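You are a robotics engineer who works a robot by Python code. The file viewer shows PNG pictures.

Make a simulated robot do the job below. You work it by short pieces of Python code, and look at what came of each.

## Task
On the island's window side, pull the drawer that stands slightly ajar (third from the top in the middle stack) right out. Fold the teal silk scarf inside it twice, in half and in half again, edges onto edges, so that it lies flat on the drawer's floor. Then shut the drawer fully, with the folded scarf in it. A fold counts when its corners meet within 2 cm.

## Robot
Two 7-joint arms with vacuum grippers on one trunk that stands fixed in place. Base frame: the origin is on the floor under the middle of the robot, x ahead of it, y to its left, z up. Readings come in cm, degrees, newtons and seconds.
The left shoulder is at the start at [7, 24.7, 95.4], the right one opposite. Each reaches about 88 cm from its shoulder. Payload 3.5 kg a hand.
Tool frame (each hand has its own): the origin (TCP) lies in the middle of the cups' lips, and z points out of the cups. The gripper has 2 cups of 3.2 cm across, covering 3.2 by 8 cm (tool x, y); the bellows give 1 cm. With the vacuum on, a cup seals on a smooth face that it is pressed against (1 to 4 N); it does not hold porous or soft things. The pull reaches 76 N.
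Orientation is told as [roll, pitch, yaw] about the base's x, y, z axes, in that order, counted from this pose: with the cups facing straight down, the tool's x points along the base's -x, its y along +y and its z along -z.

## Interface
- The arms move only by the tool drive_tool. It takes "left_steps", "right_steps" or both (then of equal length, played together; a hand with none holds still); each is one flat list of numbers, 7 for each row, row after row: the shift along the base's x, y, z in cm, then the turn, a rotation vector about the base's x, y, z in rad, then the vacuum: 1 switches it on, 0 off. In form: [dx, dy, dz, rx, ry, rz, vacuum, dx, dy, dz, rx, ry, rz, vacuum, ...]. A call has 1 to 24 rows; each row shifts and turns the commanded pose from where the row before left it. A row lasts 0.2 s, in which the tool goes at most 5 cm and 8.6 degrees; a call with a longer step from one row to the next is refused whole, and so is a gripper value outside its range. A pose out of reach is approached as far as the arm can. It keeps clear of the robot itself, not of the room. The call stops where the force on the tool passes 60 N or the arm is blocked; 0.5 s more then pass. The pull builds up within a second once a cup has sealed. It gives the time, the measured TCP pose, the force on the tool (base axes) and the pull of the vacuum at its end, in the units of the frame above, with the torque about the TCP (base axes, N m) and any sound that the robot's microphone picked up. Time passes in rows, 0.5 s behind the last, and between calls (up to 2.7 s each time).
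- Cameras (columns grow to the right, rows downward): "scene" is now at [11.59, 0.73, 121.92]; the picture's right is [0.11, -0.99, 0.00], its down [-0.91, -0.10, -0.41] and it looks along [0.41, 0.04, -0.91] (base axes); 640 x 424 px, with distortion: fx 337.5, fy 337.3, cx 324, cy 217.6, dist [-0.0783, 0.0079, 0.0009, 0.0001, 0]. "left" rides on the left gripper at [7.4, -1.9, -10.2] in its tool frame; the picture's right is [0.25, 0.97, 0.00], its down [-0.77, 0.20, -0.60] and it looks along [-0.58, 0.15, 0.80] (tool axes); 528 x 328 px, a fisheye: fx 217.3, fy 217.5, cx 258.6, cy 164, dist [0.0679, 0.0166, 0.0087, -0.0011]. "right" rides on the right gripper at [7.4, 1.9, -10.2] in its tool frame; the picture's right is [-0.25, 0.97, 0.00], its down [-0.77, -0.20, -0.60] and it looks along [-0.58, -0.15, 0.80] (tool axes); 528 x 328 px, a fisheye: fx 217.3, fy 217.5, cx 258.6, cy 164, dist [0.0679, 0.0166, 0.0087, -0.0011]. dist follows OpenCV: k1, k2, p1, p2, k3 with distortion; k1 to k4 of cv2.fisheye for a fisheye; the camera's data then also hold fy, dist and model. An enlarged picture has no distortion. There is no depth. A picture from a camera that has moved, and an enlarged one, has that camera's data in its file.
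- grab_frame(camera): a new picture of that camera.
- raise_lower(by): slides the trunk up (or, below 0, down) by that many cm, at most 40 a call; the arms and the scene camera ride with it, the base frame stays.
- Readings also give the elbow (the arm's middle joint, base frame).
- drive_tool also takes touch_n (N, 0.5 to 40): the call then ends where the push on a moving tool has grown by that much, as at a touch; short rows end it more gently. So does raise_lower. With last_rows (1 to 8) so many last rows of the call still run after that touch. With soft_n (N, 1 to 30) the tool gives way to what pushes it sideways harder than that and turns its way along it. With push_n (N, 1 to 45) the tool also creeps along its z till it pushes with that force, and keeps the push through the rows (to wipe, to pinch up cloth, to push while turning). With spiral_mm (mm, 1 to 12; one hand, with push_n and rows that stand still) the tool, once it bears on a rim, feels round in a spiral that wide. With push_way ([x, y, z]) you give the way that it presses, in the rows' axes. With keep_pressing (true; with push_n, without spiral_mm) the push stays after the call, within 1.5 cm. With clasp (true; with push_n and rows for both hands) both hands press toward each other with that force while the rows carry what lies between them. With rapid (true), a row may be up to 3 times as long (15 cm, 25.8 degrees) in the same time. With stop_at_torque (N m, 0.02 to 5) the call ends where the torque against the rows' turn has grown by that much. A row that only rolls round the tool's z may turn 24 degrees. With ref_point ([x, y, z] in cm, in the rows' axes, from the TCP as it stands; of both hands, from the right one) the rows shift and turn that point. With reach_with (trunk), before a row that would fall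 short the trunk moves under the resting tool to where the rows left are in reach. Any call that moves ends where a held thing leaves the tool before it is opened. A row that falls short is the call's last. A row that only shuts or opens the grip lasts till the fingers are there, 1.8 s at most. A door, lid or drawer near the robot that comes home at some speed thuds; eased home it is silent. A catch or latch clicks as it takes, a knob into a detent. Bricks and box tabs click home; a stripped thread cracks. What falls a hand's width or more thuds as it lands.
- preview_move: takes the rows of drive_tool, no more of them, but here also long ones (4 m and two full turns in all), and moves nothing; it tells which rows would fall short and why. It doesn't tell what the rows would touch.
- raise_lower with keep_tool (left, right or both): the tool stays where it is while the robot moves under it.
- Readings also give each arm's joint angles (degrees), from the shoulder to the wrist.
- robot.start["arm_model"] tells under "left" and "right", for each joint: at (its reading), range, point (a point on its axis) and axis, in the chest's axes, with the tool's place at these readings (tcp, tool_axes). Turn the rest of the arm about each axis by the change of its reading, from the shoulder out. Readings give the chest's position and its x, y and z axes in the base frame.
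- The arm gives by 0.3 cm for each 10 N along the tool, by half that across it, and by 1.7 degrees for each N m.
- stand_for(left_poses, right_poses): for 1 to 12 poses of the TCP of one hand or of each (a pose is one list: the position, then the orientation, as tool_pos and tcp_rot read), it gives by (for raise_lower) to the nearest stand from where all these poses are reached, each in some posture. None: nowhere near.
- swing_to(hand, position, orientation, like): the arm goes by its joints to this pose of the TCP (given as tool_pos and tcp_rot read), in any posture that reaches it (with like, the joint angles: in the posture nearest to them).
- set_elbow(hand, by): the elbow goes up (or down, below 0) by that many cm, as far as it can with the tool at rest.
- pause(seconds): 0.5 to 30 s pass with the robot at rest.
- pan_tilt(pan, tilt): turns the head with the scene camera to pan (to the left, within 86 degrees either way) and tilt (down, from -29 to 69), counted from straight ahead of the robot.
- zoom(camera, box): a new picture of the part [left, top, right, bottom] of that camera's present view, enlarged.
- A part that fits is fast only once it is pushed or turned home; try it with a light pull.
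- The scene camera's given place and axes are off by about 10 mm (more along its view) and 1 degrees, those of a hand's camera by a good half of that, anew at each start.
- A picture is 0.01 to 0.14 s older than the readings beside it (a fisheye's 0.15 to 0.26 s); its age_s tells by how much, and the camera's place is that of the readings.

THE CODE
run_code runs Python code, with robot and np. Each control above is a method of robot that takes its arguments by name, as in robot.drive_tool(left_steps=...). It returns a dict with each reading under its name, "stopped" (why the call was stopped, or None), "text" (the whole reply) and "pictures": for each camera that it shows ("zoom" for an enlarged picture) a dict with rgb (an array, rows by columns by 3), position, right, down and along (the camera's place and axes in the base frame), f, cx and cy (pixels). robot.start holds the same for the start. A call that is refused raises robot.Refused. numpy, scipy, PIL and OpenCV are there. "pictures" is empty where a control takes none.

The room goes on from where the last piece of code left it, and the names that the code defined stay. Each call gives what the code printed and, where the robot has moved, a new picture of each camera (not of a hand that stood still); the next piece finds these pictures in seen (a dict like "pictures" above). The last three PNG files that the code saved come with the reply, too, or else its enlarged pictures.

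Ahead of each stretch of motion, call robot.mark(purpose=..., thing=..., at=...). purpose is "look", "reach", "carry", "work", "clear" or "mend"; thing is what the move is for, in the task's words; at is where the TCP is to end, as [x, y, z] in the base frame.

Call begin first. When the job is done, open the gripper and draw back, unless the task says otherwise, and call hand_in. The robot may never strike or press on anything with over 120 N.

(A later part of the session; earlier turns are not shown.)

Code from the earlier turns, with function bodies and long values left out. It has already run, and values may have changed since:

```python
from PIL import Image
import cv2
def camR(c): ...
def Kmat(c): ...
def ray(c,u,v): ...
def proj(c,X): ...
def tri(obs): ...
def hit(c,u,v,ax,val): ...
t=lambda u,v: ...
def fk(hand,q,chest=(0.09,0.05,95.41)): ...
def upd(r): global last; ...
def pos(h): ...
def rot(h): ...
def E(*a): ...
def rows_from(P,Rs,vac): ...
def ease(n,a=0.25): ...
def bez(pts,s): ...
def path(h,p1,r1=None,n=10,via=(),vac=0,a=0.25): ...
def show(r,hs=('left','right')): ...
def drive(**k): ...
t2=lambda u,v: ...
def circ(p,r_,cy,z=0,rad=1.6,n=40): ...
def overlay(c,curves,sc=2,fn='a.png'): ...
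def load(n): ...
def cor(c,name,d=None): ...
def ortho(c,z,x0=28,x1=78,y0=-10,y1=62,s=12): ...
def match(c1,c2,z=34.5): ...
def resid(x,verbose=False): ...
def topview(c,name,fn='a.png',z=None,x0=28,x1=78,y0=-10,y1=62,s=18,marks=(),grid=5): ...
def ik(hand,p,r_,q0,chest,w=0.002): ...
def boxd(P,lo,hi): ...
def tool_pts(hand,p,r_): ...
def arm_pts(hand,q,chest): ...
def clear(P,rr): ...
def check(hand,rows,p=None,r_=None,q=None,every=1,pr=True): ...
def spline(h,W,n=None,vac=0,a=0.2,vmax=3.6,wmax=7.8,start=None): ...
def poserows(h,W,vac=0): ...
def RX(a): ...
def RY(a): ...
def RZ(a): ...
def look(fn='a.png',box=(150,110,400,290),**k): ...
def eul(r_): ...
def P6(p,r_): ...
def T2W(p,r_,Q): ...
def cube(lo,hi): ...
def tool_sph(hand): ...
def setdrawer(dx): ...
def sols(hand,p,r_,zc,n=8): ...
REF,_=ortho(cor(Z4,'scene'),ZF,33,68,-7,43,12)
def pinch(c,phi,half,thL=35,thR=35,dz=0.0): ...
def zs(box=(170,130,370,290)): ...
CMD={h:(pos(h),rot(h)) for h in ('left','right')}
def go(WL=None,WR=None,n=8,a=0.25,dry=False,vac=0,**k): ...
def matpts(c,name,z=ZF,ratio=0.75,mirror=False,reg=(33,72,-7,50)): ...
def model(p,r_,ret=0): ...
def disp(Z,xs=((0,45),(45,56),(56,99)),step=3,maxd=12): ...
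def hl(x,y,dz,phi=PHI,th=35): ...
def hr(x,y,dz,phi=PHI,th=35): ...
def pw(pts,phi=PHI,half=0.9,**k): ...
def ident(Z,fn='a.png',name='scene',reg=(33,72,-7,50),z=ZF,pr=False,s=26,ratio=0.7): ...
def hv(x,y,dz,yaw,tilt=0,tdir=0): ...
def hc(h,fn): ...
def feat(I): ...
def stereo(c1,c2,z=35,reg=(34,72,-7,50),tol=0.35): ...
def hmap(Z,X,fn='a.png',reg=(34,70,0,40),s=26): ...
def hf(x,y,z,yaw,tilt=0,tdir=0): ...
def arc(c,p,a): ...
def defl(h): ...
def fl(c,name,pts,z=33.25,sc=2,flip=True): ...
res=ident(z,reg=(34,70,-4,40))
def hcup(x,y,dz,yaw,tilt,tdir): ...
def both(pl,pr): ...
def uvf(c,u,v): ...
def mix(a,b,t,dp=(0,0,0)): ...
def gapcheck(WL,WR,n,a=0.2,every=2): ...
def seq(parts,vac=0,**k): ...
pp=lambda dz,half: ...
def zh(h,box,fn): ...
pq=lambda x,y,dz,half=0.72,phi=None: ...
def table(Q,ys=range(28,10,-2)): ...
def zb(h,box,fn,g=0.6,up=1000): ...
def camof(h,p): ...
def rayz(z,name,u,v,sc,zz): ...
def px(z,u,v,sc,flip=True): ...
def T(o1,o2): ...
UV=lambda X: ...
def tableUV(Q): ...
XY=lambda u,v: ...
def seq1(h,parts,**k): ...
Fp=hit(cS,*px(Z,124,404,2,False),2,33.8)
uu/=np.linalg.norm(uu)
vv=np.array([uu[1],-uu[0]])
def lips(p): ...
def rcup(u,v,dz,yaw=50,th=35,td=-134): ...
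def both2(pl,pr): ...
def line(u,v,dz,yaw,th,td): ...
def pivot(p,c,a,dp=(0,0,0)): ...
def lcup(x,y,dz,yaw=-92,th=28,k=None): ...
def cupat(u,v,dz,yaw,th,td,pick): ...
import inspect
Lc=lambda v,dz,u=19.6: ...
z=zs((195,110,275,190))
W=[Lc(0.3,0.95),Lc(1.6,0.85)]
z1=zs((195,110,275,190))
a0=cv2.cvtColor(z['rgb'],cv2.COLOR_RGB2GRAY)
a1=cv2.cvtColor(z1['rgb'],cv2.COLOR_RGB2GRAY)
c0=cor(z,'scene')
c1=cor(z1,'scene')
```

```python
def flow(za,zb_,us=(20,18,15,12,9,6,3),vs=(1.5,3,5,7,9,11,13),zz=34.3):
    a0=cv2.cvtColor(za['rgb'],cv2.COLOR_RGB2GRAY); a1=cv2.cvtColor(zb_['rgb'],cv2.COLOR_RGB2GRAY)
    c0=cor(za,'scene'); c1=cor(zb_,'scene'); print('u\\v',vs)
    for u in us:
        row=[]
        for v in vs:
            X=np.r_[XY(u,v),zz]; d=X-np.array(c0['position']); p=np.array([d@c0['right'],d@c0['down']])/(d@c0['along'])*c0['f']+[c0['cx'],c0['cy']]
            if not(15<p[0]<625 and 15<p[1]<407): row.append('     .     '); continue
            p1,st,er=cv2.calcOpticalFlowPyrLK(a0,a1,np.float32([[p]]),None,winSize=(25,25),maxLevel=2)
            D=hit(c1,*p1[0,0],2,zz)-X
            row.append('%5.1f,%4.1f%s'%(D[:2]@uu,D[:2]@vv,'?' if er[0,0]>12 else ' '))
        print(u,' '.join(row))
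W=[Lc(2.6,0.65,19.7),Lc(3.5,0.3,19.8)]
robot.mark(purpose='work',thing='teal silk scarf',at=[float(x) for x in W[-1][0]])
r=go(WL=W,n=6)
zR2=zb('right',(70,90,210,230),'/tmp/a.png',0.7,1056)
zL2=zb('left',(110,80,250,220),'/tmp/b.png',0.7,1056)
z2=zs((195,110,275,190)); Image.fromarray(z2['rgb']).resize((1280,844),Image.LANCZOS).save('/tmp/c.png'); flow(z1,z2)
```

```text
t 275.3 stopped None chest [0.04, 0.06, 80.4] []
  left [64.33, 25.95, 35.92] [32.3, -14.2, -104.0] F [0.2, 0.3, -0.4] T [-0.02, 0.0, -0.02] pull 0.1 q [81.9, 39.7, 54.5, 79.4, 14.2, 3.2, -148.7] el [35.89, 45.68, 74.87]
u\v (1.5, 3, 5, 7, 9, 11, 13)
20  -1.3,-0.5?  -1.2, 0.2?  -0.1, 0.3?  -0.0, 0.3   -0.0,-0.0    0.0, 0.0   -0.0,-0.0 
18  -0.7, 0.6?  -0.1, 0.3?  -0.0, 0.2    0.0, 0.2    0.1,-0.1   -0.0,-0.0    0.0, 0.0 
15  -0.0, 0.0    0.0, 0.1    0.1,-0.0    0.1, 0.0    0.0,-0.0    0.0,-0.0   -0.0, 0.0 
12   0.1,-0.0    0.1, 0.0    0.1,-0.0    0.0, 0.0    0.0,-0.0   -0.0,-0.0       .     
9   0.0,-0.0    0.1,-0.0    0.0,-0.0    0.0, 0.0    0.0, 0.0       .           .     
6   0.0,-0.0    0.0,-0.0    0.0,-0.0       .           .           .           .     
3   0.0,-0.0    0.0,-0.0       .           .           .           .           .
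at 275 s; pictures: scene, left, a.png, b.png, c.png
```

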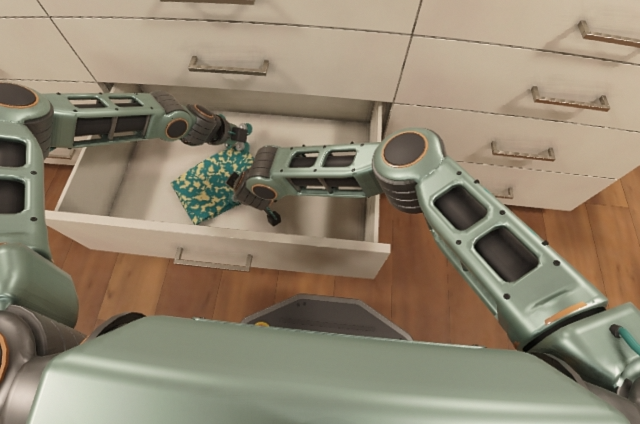

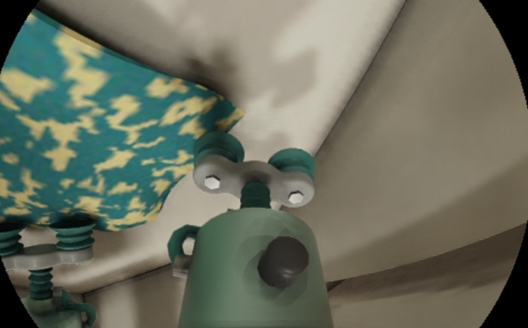

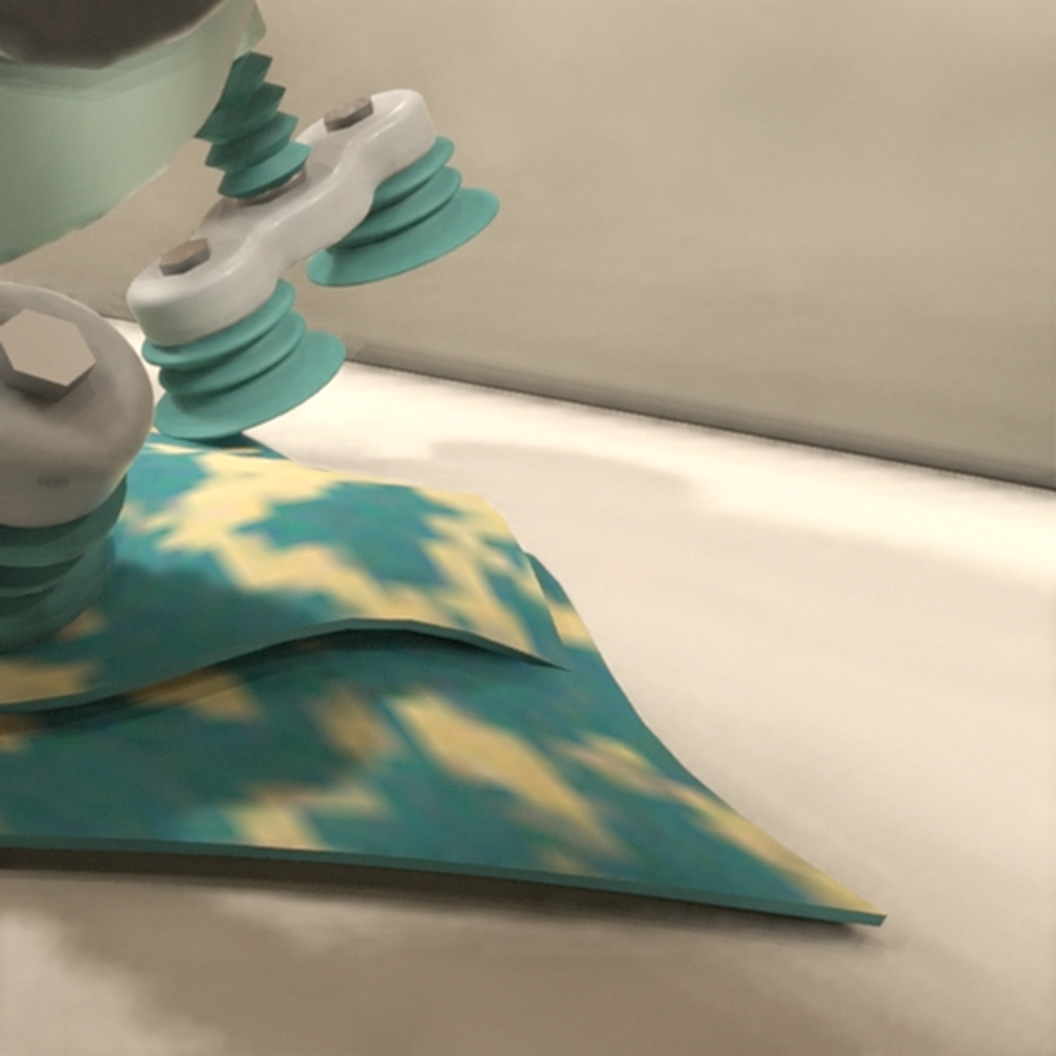

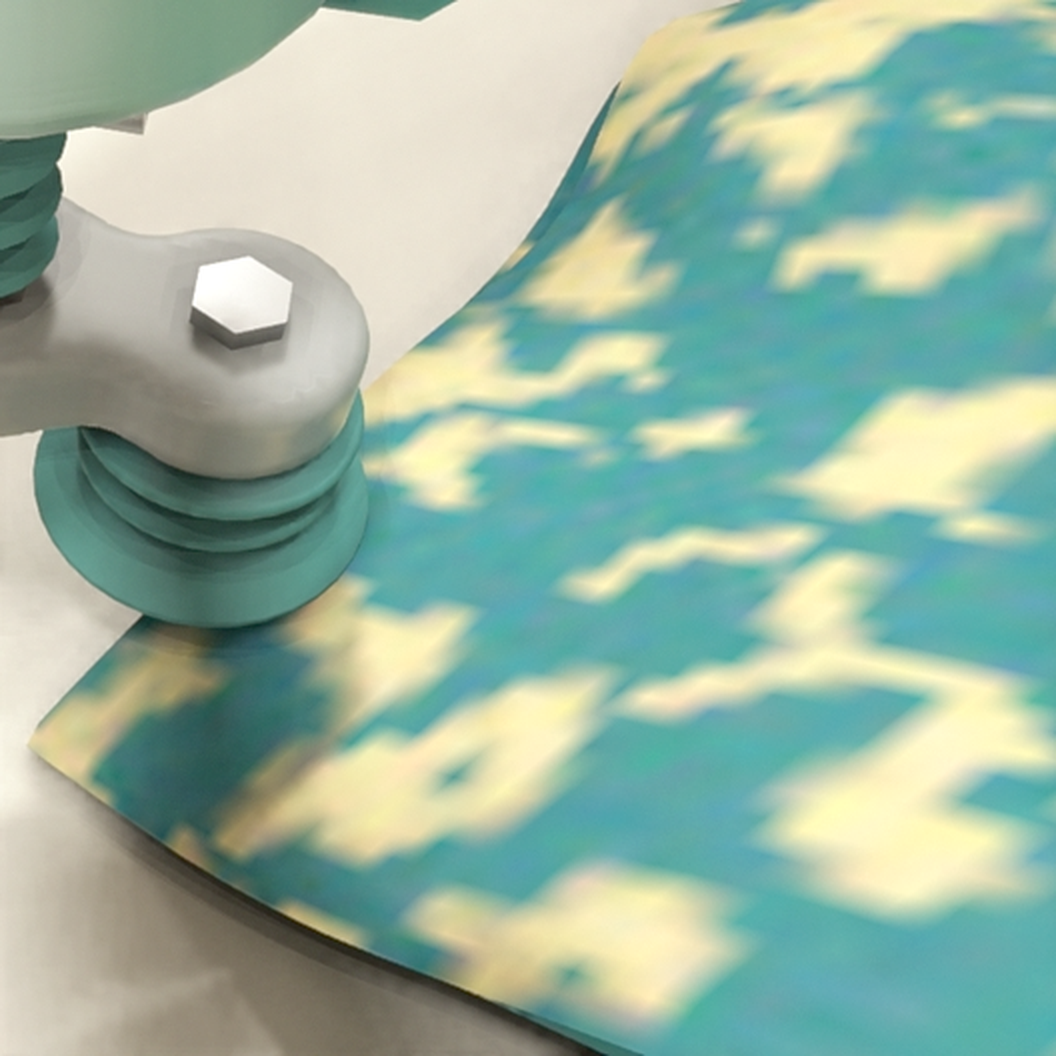

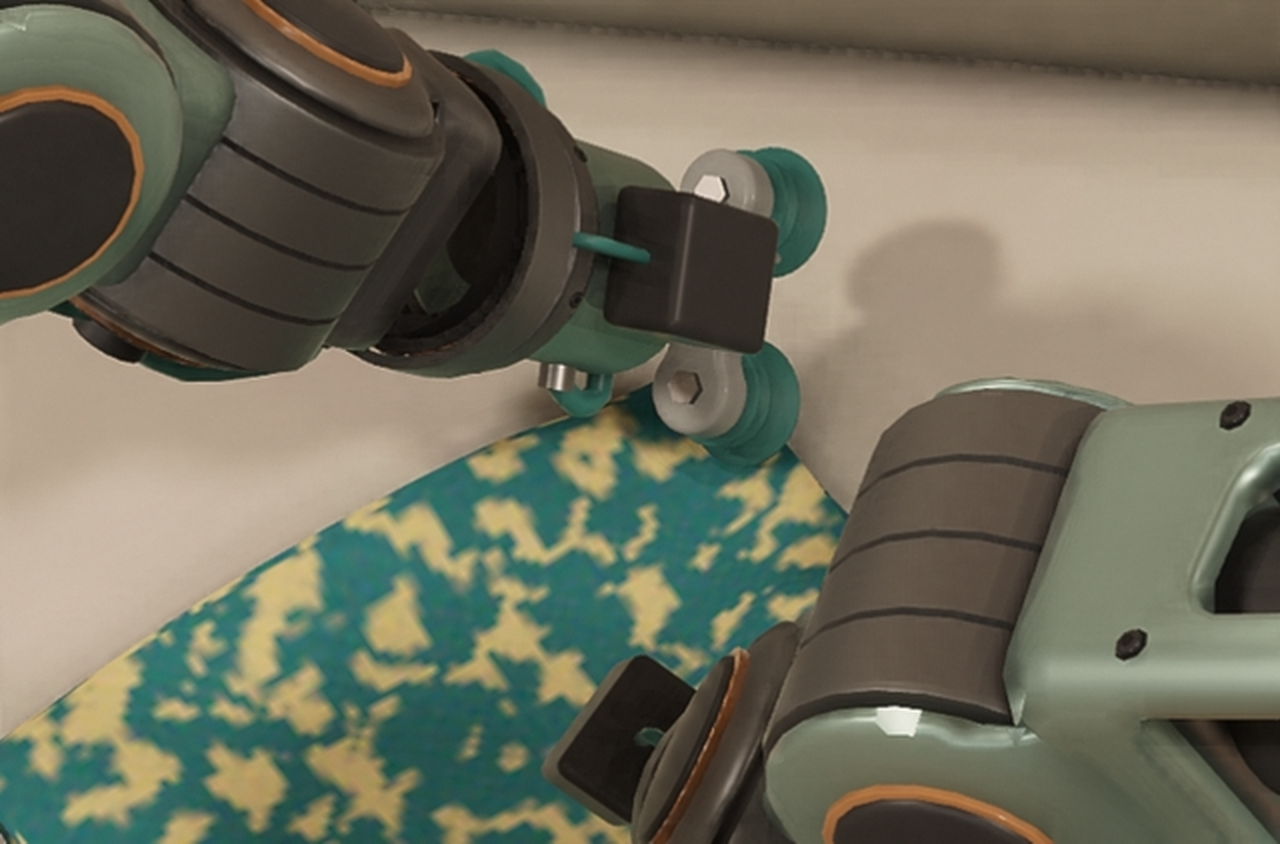

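```python
print('G', UV(rayz(zL2,'left',30,745,1056/zL2['rgb'].shape[1],33.9)), UV(rayz(zL2,'left',30,745,1056/zL2['rgb'].shape[1],34.3)), zL2['rgb'].shape)
sc=1056/zR2['rgb'].shape[1]
print('TR',UV(rayz(zR2,'right',570,670,sc,33.8)),'BR',UV(rayz(zR2,'right',886,916,sc,33.5)))
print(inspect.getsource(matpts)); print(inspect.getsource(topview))
zz=robot.zoom(camera='left',box=[20,20,260,260])['pictures']['zoom']
res=ident(zz,'/tmp/a.png','left',reg=(48,68,14,40),z=34.1,s=44)
for A,B,m in sorted(res,key=lambda t:(round((t[0]-Fp[:2])@uu/2),(t[0]-Fp[:2])@vv))[::3]:
    print(UV(np.r_[A,34.1])[:2],B.round(1),m)
```

```text
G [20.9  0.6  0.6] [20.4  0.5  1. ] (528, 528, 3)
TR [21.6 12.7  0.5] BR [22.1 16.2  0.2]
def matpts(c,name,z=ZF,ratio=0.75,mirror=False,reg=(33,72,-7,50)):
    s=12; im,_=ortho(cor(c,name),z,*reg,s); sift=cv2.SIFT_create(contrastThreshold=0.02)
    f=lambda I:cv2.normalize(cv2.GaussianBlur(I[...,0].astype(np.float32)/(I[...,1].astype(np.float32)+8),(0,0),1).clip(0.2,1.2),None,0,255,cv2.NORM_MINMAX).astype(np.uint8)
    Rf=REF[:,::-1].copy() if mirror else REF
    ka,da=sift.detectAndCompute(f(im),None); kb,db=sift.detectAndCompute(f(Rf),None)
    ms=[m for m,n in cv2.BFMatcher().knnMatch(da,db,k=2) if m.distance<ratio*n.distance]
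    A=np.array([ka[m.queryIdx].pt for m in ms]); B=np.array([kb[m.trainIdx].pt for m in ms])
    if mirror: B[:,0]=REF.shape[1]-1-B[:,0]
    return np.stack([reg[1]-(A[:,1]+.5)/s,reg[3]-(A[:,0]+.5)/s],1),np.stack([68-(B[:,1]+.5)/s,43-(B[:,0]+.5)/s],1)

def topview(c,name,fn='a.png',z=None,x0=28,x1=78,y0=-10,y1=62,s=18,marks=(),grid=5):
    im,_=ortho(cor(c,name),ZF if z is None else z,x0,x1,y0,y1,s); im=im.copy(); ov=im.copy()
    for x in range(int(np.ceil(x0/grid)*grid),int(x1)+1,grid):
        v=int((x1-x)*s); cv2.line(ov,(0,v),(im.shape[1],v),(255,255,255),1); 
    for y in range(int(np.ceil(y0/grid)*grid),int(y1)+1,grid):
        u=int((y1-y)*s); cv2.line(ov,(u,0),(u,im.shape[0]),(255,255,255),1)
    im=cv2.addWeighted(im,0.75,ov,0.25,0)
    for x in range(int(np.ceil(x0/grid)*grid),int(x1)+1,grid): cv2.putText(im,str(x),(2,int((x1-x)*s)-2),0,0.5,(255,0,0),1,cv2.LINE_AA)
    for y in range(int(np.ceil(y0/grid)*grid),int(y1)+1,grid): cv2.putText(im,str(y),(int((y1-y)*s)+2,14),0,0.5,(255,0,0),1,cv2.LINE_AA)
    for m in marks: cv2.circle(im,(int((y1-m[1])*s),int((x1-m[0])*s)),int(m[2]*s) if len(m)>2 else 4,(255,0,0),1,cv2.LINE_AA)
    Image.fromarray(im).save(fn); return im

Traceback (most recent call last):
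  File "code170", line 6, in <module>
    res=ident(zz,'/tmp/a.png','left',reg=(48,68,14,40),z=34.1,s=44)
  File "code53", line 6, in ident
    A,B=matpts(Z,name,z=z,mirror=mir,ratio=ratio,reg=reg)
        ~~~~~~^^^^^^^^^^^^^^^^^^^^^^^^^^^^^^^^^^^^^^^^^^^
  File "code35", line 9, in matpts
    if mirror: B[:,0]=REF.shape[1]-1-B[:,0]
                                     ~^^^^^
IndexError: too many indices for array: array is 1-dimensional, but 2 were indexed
at 275 s; pictures: a.png
```

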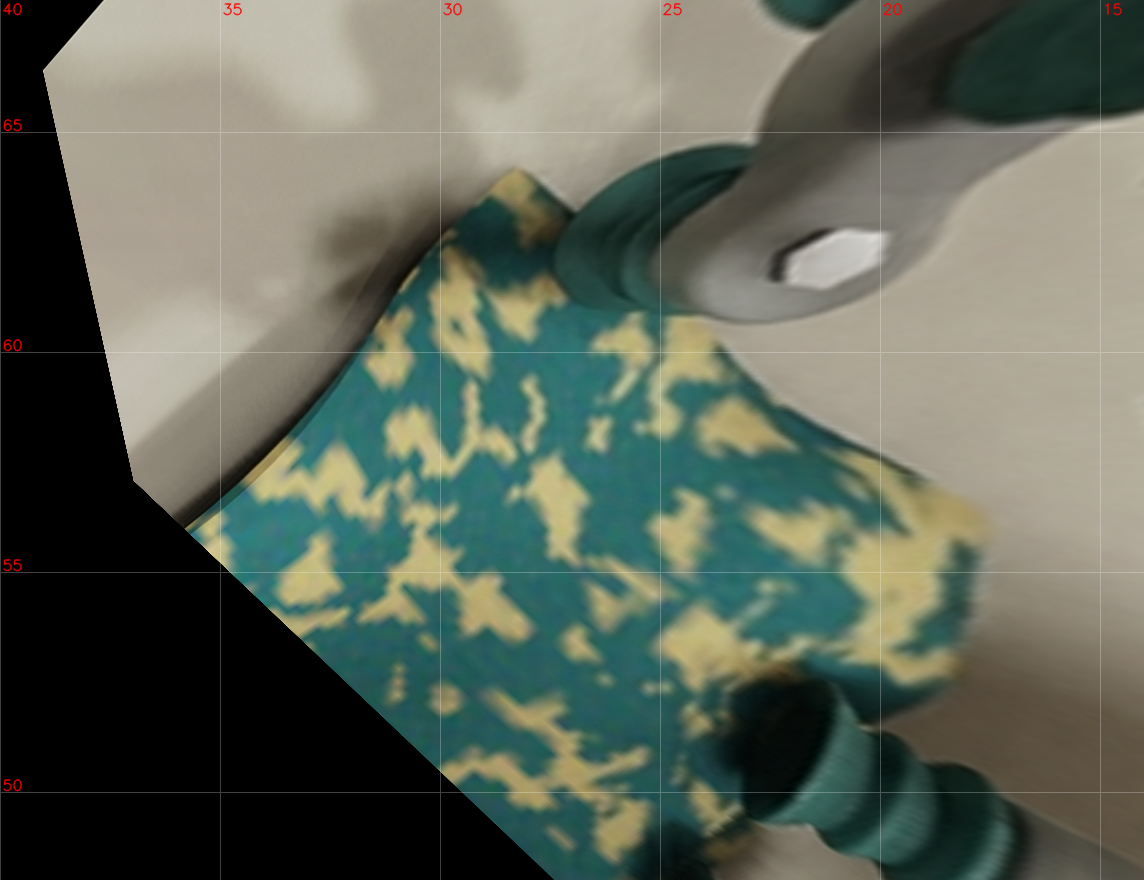

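```python
def matuv(Z,name,z=34.1,reg=(38,70,12,46),mirror=False,ratio=0.8):
    try: A,B=matpts(Z,name,z=z,mirror=mirror,ratio=ratio,reg=reg)
    except Exception as e: return np.zeros((0,2)),np.zeros((0,2))
    keep=[]
    for i in range(len(A)):
        dA=np.linalg.norm(A-A[i],axis=1); dB=np.linalg.norm(B-B[i],axis=1); near=(dA<4)&(dA>0.3)
        if (np.abs(dA-dB)[near]<0.35+0.15*dA[near]).sum()>=3: keep.append(i)
    return A[keep],B[keep]
for Z,nm in ((zz,'left'),(z2,'scene')):
  for mir in (False,True):
    A,B=matuv(Z,nm,mirror=mir)
    print(nm,mir,len(A))
    o=sorted(range(len(A)),key=lambda i:(round((A[i]-Fp[:2])@uu/2),(A[i]-Fp[:2])@vv))
    for i in o[::2]: print(UV(np.r_[A[i],34.1])[:2],B[i].round(1),end=' | ')
    print()
im=REF.copy(); print(im.shape)
for x in range(35,69,5): cv2.putText(im,str(x),(2,int((68-x)*12)),0,0.4,(255,0,0),1)
for y in range(-5,43,5): cv2.putText(im,str(y),(int((43-y)*12),10),0,0.4,(255,0,0),1)
Image.fromarray(im).resize((im.shape[1]*2,im.shape[0]*2),Image.LANCZOS).save('/tmp/a.png')
```

```text
left False 65
[10.6  5.1] [45.9  7.2] | [12.1  3.9] [47.4  5.5] | [12.5  6.6] [44.2  5.3] | [12.8  7.9] [42.8  5.3] | [11.1  8.2] [42.4  7.1] | [11.7 10.5] [40.2  6.7] | [12.9 10.5] [40.4  5.4] | [14.8  3.2] [48.   2.9] | [13.8  4. ] [47.3  3.8] | [14.8  4.3] [47.   2.8] | [14.2  4.6] [46.6  3.4] | [13.6  6.4] [44.5  4.1] | [14.5  8.1] [42.8  3.4] | [16.3  3.7] [47.4  1.2] | [15.9  5.6] [45.3  1.6] | [15.2  6.6] [44.2  2.5] | [16.1  6.7] [44.1  1.5] | [15.7  9. ] [41.9  2.4] | [15.2  9.3] [41.7  2.9] | [17.   2.8] [48.3  0.2] | [17.4  4.4] [46.5 -0.2] | [18.   5.1] [45.7 -0.8] | [17.2  5.7] [45.1  0.2] | [18.9  5.8] [44.7 -1.7] | [18.8  6.3] [44.2 -1.4] | [18.2  6.6] [44.  -0.8] | [17.5  7.6] [43.2  0. ] | [19.2  3.1] [47.7 -2.6] | [19.7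  5.1] [45.5 -2.6] | [19.   5.3] [45.4 -1.8] | [19.1  7. ] [43.5 -1.6] | [20.1  8.3] [42.1 -2.3] | [21.1  6.9] [43.3 -3.6] | 
left True 0

scene False 81
[1.7 1.5] [49.4 15.5] | [4.8 3.1] [48.  12.9] | [4.  4.4] [46.7 13.8] | [6.5 1.7] [49.  10.8] | [6.  3.2] [48.1 11.4] | [5.2 3.9] [47.3 12.4] | [6.3 4.1] [47.  11.1] | [6.3 6. ] [45.2 11.4] | [8.6 1.6] [48.7  8.6] | [8.8 2.8] [47.8  8.5] | [8.8 2.8] [47.8  8.5] | [7.5 3.8] [47.2  9.9] | [8.4 4.1] [46.8  8.9] | [7.6 5.1] [46.   9.9] | [7.5 6. ] [45.1 10.1] | [8.3 6.9] [44.2  9.4] | [9.8 4. ] [46.8  7.6] | [9.7 5.2] [45.6  7.8] | [10.8  6.4] [44.4  6.8] | [10.8  8.4] [42.4  7.1] | [11.7  3.1] [47.4  5.5] | [12.6  5.4] [45.3  4.8] | [11.3  5.7] [45.   6.1] | [11.4  7.1] [43.6  6.2] | [15.   3.2] [47.4  2.1] | [13.2  4.2] [46.4  4. ] | [13.7  4.7] [46.   3.5] | [13.4  5.1] [45.5  3.9] | [13.3  6.2] [44.5  4.1] | [16.4  3.9] [46.7  0.7] | [15.7  4.5] [46.3  1.5] | [15.6  5.4] [45.3  1.6] | [17.3  3.4] [47.5 -0.5] | [17.2  4.4] [46.5 -0.2] | [17.7  5.2] [45.7 -0.8] | [18.7  6. ] [44.7 -1.7] | [17.6  6.4] [44.4 -0.4] | [18.   6.7] [44.  -0.8] | [18.4  8.1] [41.8 -0.7] | [19.6  5.3] [45.5 -2.6] | [19.7  7.1] [43.3 -2.4] | 
scene True 0

(420, 600, 3)
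at 275 s; pictures: a.png
```

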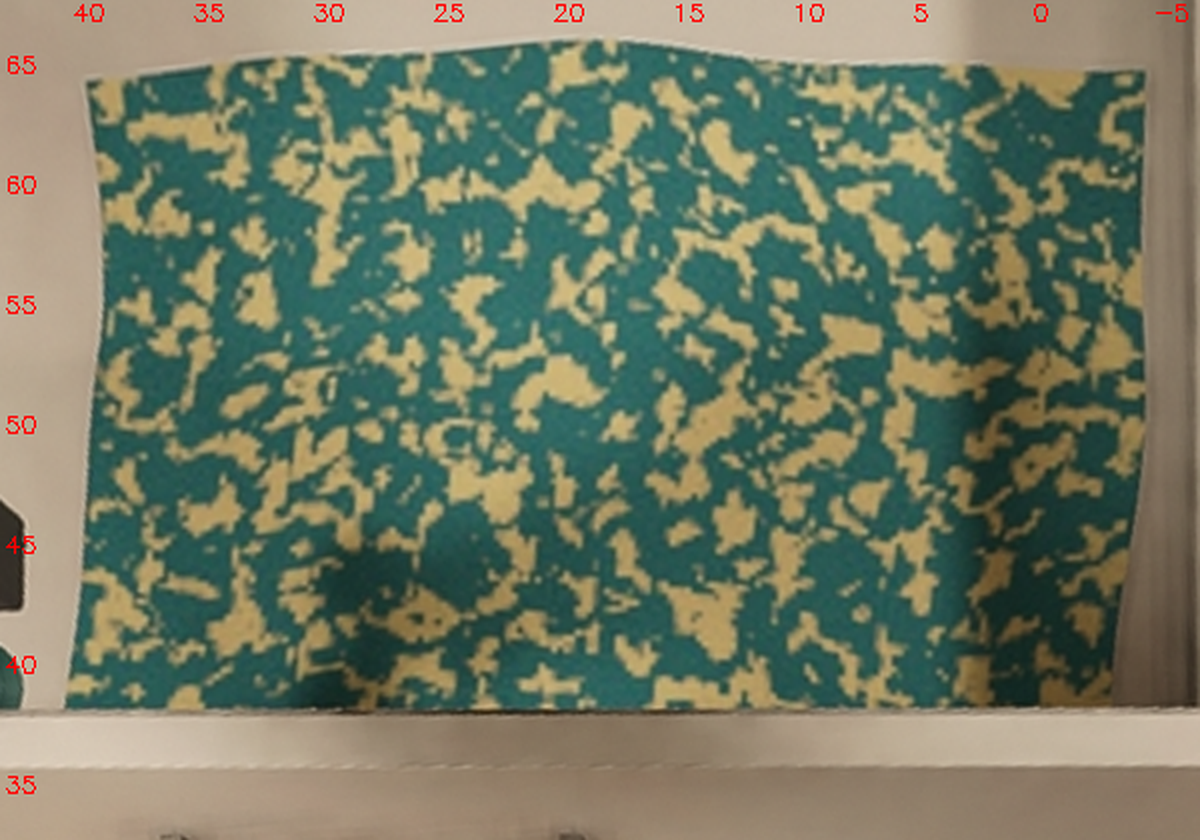

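```python
LP=Lc(3.7,-0.35,19.7)
RH=CMD['right']
R1=(RH[0]+np.array([0.2,-0.6,1.6]),RH[1]); R2=rcup(17.5,15.2,2.6); R3=rcup(20.8,13.4,1.9); R4=rcup(20.9,12.6,0.05)
gapcheck([LP,LP,LP,LP][:1],[R1,R2,R3,R4],14)
```

```text
2 [64.6 25.9 35.8] [49.8 24.4 35.3] gap 7.0 (5.8, 'h2', 15) (3.3, 'front', 17) err 0.0 0.0
4 [64.5 25.9 35.7] [50.5 23.2 36.3] gap 6.6 (5.9, 'h2', 15) (4.0, 'front', 17) err 0.0 0.0
6 [64.5 25.9 35.6] [52.  21.4 36.8] gap 6.2 (6.0, 'h2', 15) (5.6, 'front', 17) err 0.0 0.0
8 [64.4 25.9 35.5] [54.  19.9 37. ] gap 5.4 (6.1, 'h2', 15) (7.4, 'front', 9) err 0.0 0.0
10 [64.4 25.8 35.4] [56.6 18.9 36.7] gap 4.4 (6.2, 'h2', 15) (10.0, 'front', 9) err 0.0 0.0
12 [64.4 25.8 35.3] [58.2 18.8 35.5] gap 3.5 (6.3, 'h2', 15) (9.5, 'wallR', 9) err 0.0 0.0
14 [64.4 25.8 35.2] [58.4 19.1 34.5] gap 3.0 (6.3, 'h2', 15) (8.9, 'wallR', 9) err 0.0 0.0
every row is in reach
at 275 s; pictures: scene
```

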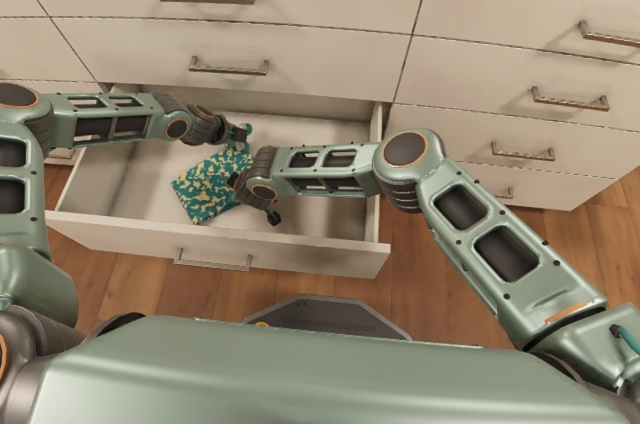

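```python
robot.mark(purpose='reach',thing='teal silk scarf',at=[float(x) for x in R3[0]])
R3=rcup(20.8,13.6,2.0)
r=seq([([(LP,RH)],3),([(LP,R1),(LP,R2),(LP,R3)],11)])
zL3=zb('left',(60,120,200,260),'/tmp/b.png',0.7,1056)
zR3=zb('right',(230,60,400,230),'/tmp/a.png',0.7,1056)
```

```text
t 278.6 stopped None chest [0.04, 0.06, 80.4] []
  left [64.17, 25.87, 35.2] [32.2, -14.2, -104.0] F [0.7, 0.4, 1.7] T [0.0, 0.03, 0.01] pull 0.0 q [81.3, 39.4, 54.3, 79.1, 13.6, 3.4, -148.7] el [35.63, 45.48, 74.09]
  right [57.6, 18.23, 36.48] [-2.6, -34.9, 50.8] F [-0.6, -0.7, -0.3] T [-0.01, -0.01, -0.05] pull 0.0 q [73.8, -11.2, 66.7, 58.4, 32.2, 17.6, -73.9] el [39.74, -15.21, 69.46]
at 279 s; pictures: scene, right, left, b.png, a.png
```

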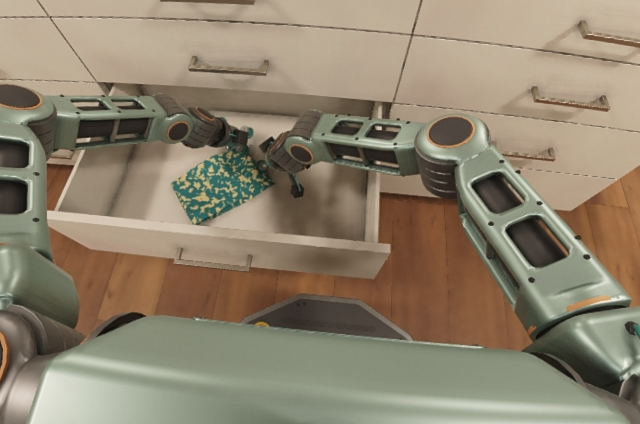

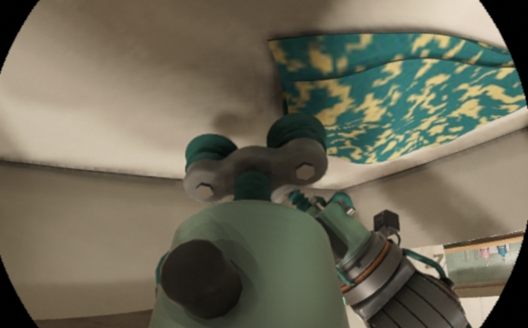

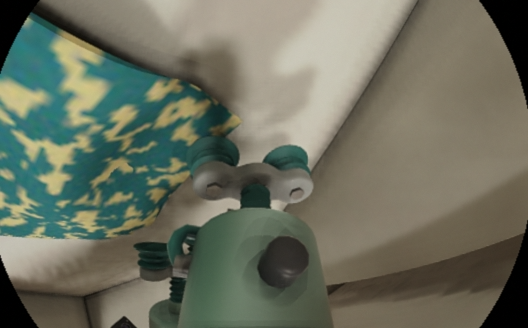

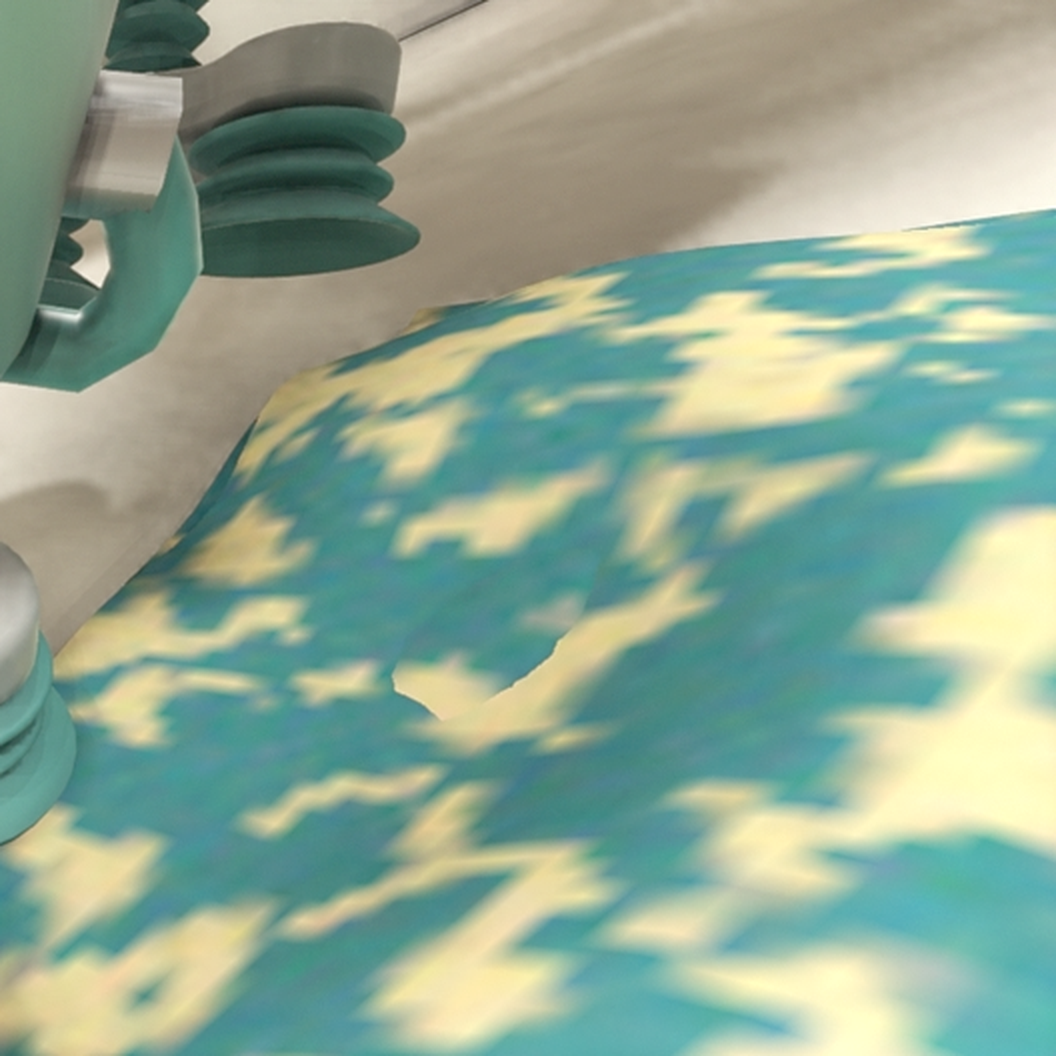

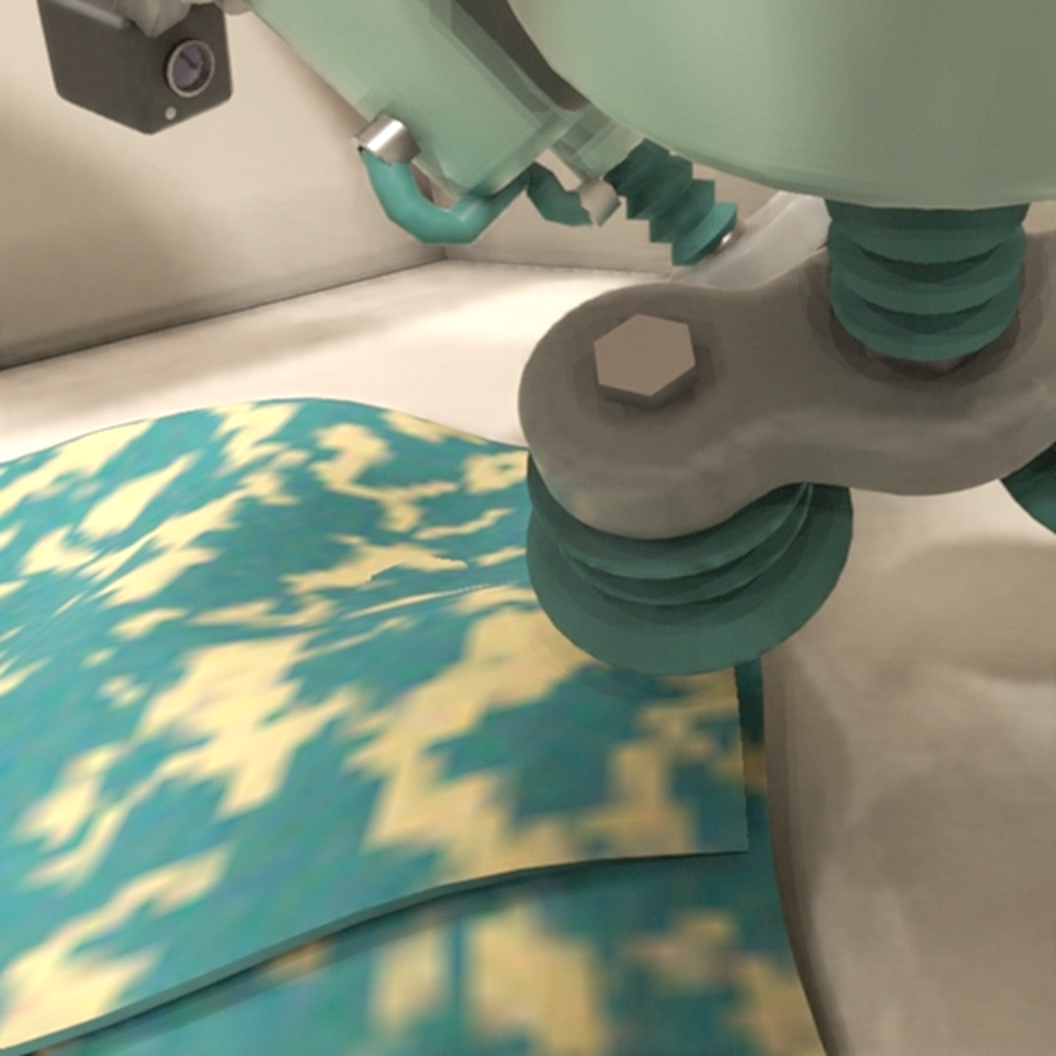

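```python
z3=zs((165,130,305,230)); Image.fromarray(z3['rgb']).resize((1280,844),Image.LANCZOS).save('/tmp/a.png')
zR3b=zb('right',(230,0,400,170),'/tmp/b.png',0.7,1056)
g2=hc('right','/tmp/c.png')
```

```text
at 279 s; pictures: a.png, b.png, c.png
```

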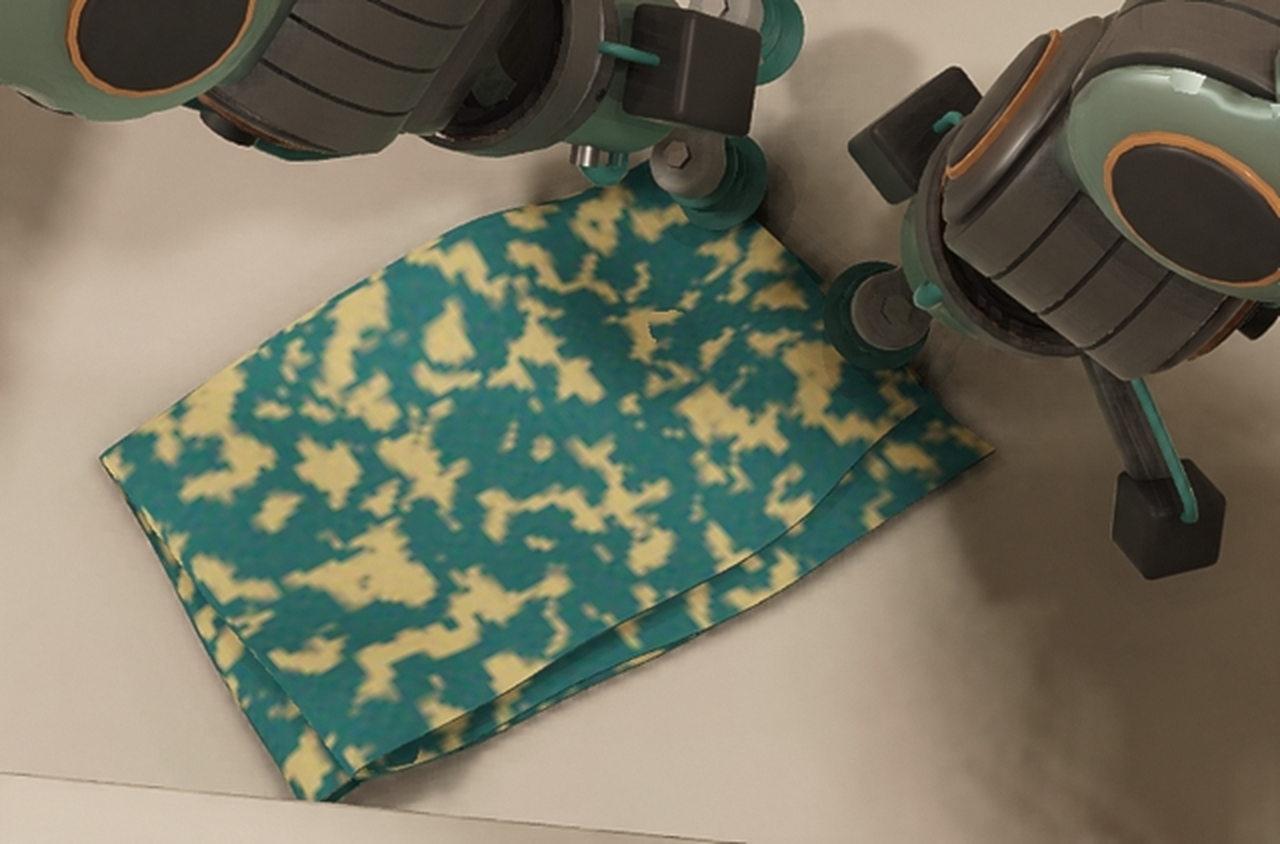

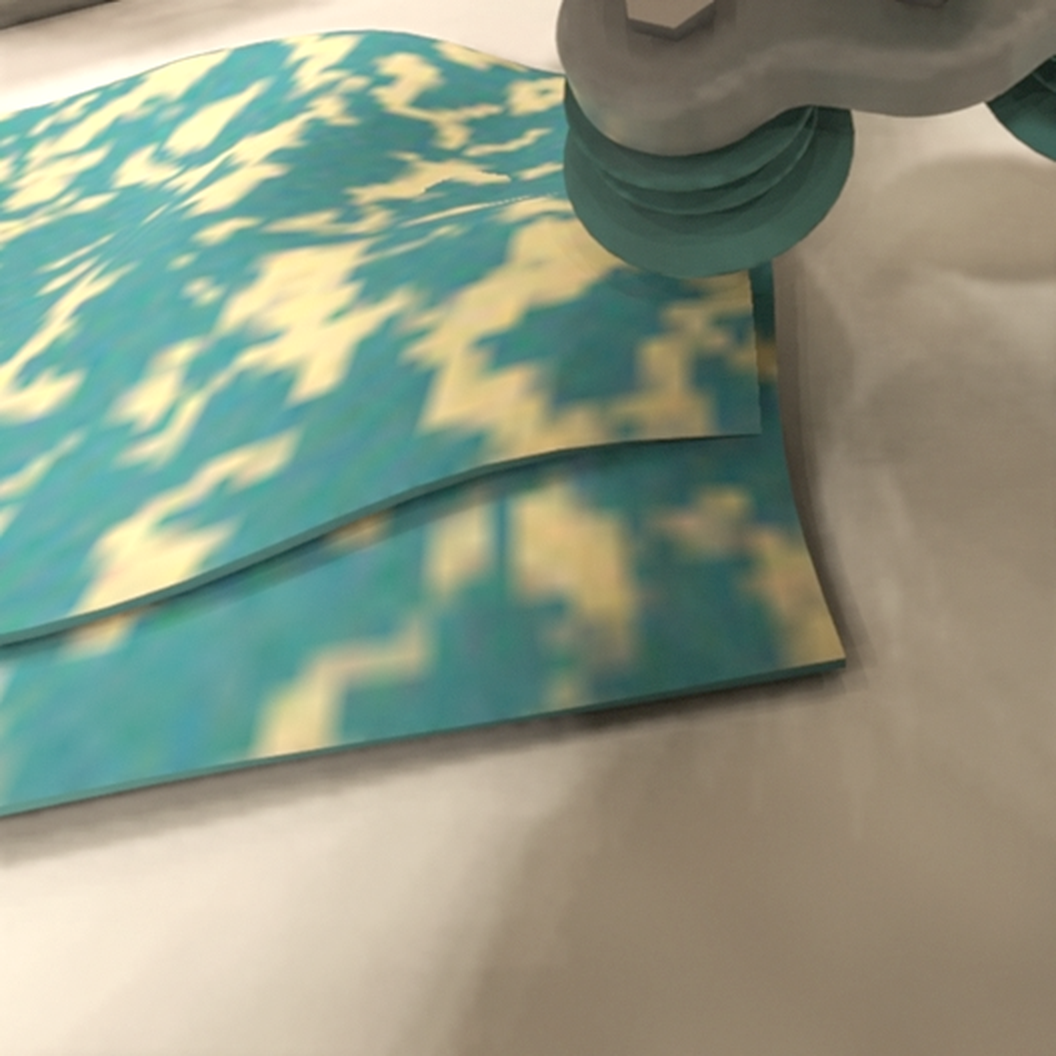

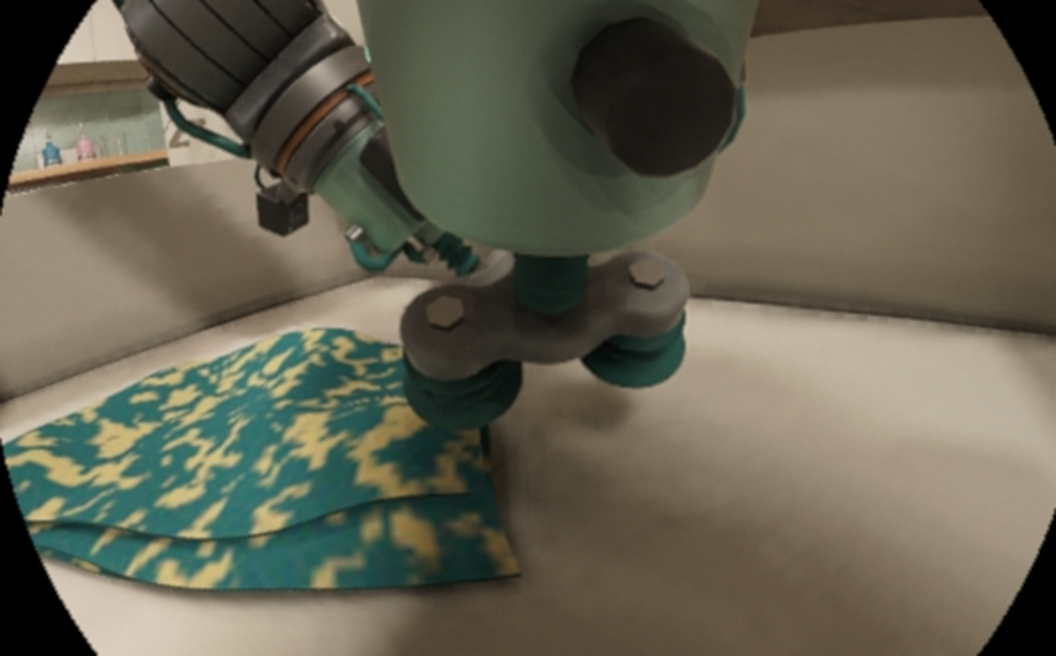

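```python
S=lambda z,u,v:(cor(z,'scene'),*px(z,u,v,2,False))
H_=lambda z,n,u,v:(cor(z,n),*px(z,u,v,1056/z['rgb'].shape[1]))
for nm,a,b in (('TR',(918,409),(762,433)),('BR',(995,452),(846,660))):
    X,e=T(S(z3,*a),H_(zR3b,'right',*b)); print(nm,UV(X),round(e,2))
zr=robot.zoom(camera='right',box=[250,0,528,278])['pictures']['zoom']
zl=robot.zoom(camera='left',box=[0,10,260,270])['pictures']['zoom']
Q=stereo(cor(zl,'left'),cor(z3,'scene'),z=35,reg=(38,68,12,46)); print(len(Q)); tableUV(Q)
Q2=stereo(cor(zr,'right'),cor(z3,'scene'),z=35,reg=(38,68,12,46)); print(len(Q2)); tableUV(Q2)
```

```text
TR [20.9 13.9  0.2] 0.25
BR [21.7 16.7  0.1] 0.09
351
u\v     1     3     5     7     9    11    13    15
 23     .     .     .     .     .     .     .     .
 21     .     .     .     .     .     .     .     .
 19     .   0.6   0.7   0.8   1.0     .     .     .
 17     .   0.6   0.7   0.7   1.2   1.6   1.6     .
 15   1.2   1.2   1.1   0.9   1.4   1.6   1.2     .
 13   2.1   1.9   1.6   1.5   1.6   1.2   1.0     .
 11     .   2.0   1.2   1.2   1.2   0.9   0.8     .
  9     .     .     .     .     .     .     .     .
  7     .     .     .     .     .     .     .     .
  5     .     .     .     .     .     .     .     .
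  3     .     .     .     .     .     .     .     .
  1     .     .     .     .     .     .     .     .
453
u\v     1     3     5     7     9    11    13    15
 23     .     .     .     .     .     .     .     .
 21     .     .     .     .     .     .   0.8   0.3
 19     .     .     .     .     .     .   1.4   0.8
 17     .     .     .     .     .   1.6   1.4   1.0
 15     .   1.4   0.8     .     .   1.5   1.2   0.9
 13     .     .     .     .     .   1.2   0.9   0.8
 11     .     .     .     .     .   0.8   0.8   0.8
  9     .     .     .     .   0.7   0.7   0.8   0.9
  7     .     .     .   0.6   0.6   0.7   0.7     .
  5     .     .     .     .   0.7     .     .     .
  3     .     .   1.2   1.1   1.0     .     .     .
  1     .     .     .     .     .     .     .     .
at 279 s; pictures: 584_zoom.png, 585_zoom.png
```

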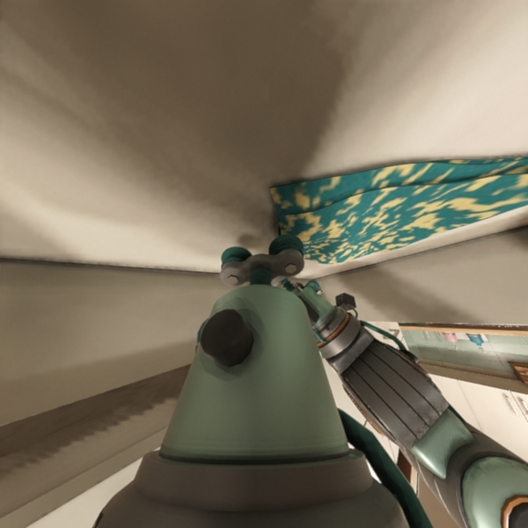

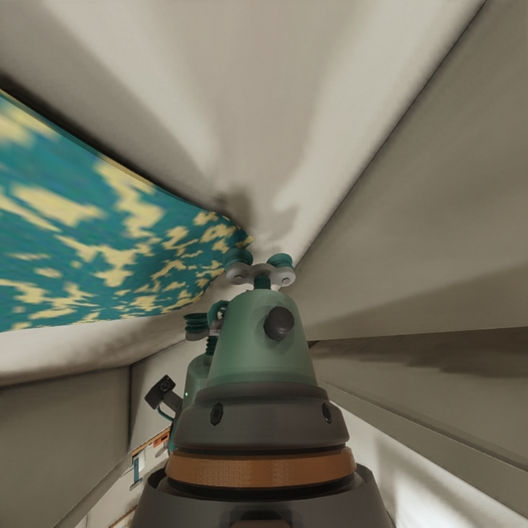

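```python
Ra=rcup(20.5,13.3,0.9); Rb=rcup(20.5,13.3,0.08); Rc=rcup(21.0,15.0,0.05)
robot.mark(purpose='work',thing='teal silk scarf',at=[float(x) for x in Rc[0]])
r=seq1('right',[([Ra,Rb],4),([Rc],6)])
z4=zs((165,130,305,230)); Image.fromarray(z4['rgb']).resize((1280,844),Image.LANCZOS).save('/tmp/a.png'); flow(z3,z4,vs=(3,5,7,9,11,13,15))
zR4=zb('right',(230,0,400,170),'/tmp/b.png',0.7,1056)
zL4=zb('left',(60,120,200,260),'/tmp/c.png',0.7,1056)
```

```text
t 281.0 stopped None chest [0.05, 0.05, 80.4] []
  right [56.76, 17.35, 34.57] [-2.6, -34.9, 50.7] F [0.5, -0.1, -0.2] T [-0.02, 0.02, 0.02] pull 0.0 q [72.4, -9.8, 64.6, 60.3, 29.7, 18.9, -73.9] el [39.9, -15.67, 68.83]
u\v (3, 5, 7, 9, 11, 13, 15)
20   1.8, 1.2?   0.1,-0.0?  -0.0, 0.1    0.0, 0.3    0.9,-0.3?   0.2, 2.6   -0.2, 0.6 
18   0.0,-0.0    0.0, 0.0   -0.0, 0.0   -0.1, 0.3   -0.1, 0.6   -0.2, 0.6?  -0.2, 0.4?
15   0.0,-0.1?   0.0,-0.0?   0.0,-0.0?   0.0, 0.1   -0.0, 0.2   -0.1, 0.1   -0.1, 0.0 
12  -0.0, 0.0    0.0, 0.0   -0.0, 0.1   -0.0, 0.1   -0.0, 0.1   -0.0, 0.1   -0.1, 0.1 
9  -0.0, 0.0   -0.0, 0.0   -0.0, 0.0   -0.0, 0.0   -0.0, 0.0   -0.1, 0.0   -0.1,-0.0 
6  -0.0, 0.0   -0.0, 0.0   -0.0, 0.0   -0.0, 0.0   -0.0, 0.0   -0.0, 0.0   -0.1,-0.0 
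3  -0.0, 0.0   -0.0, 0.0   -0.0, 0.0   -0.0,-0.0   -0.0,-0.0   -0.0,-0.0   -0.0, 0.0
at 281 s; pictures: scene, right, a.png, b.png, c.png
```

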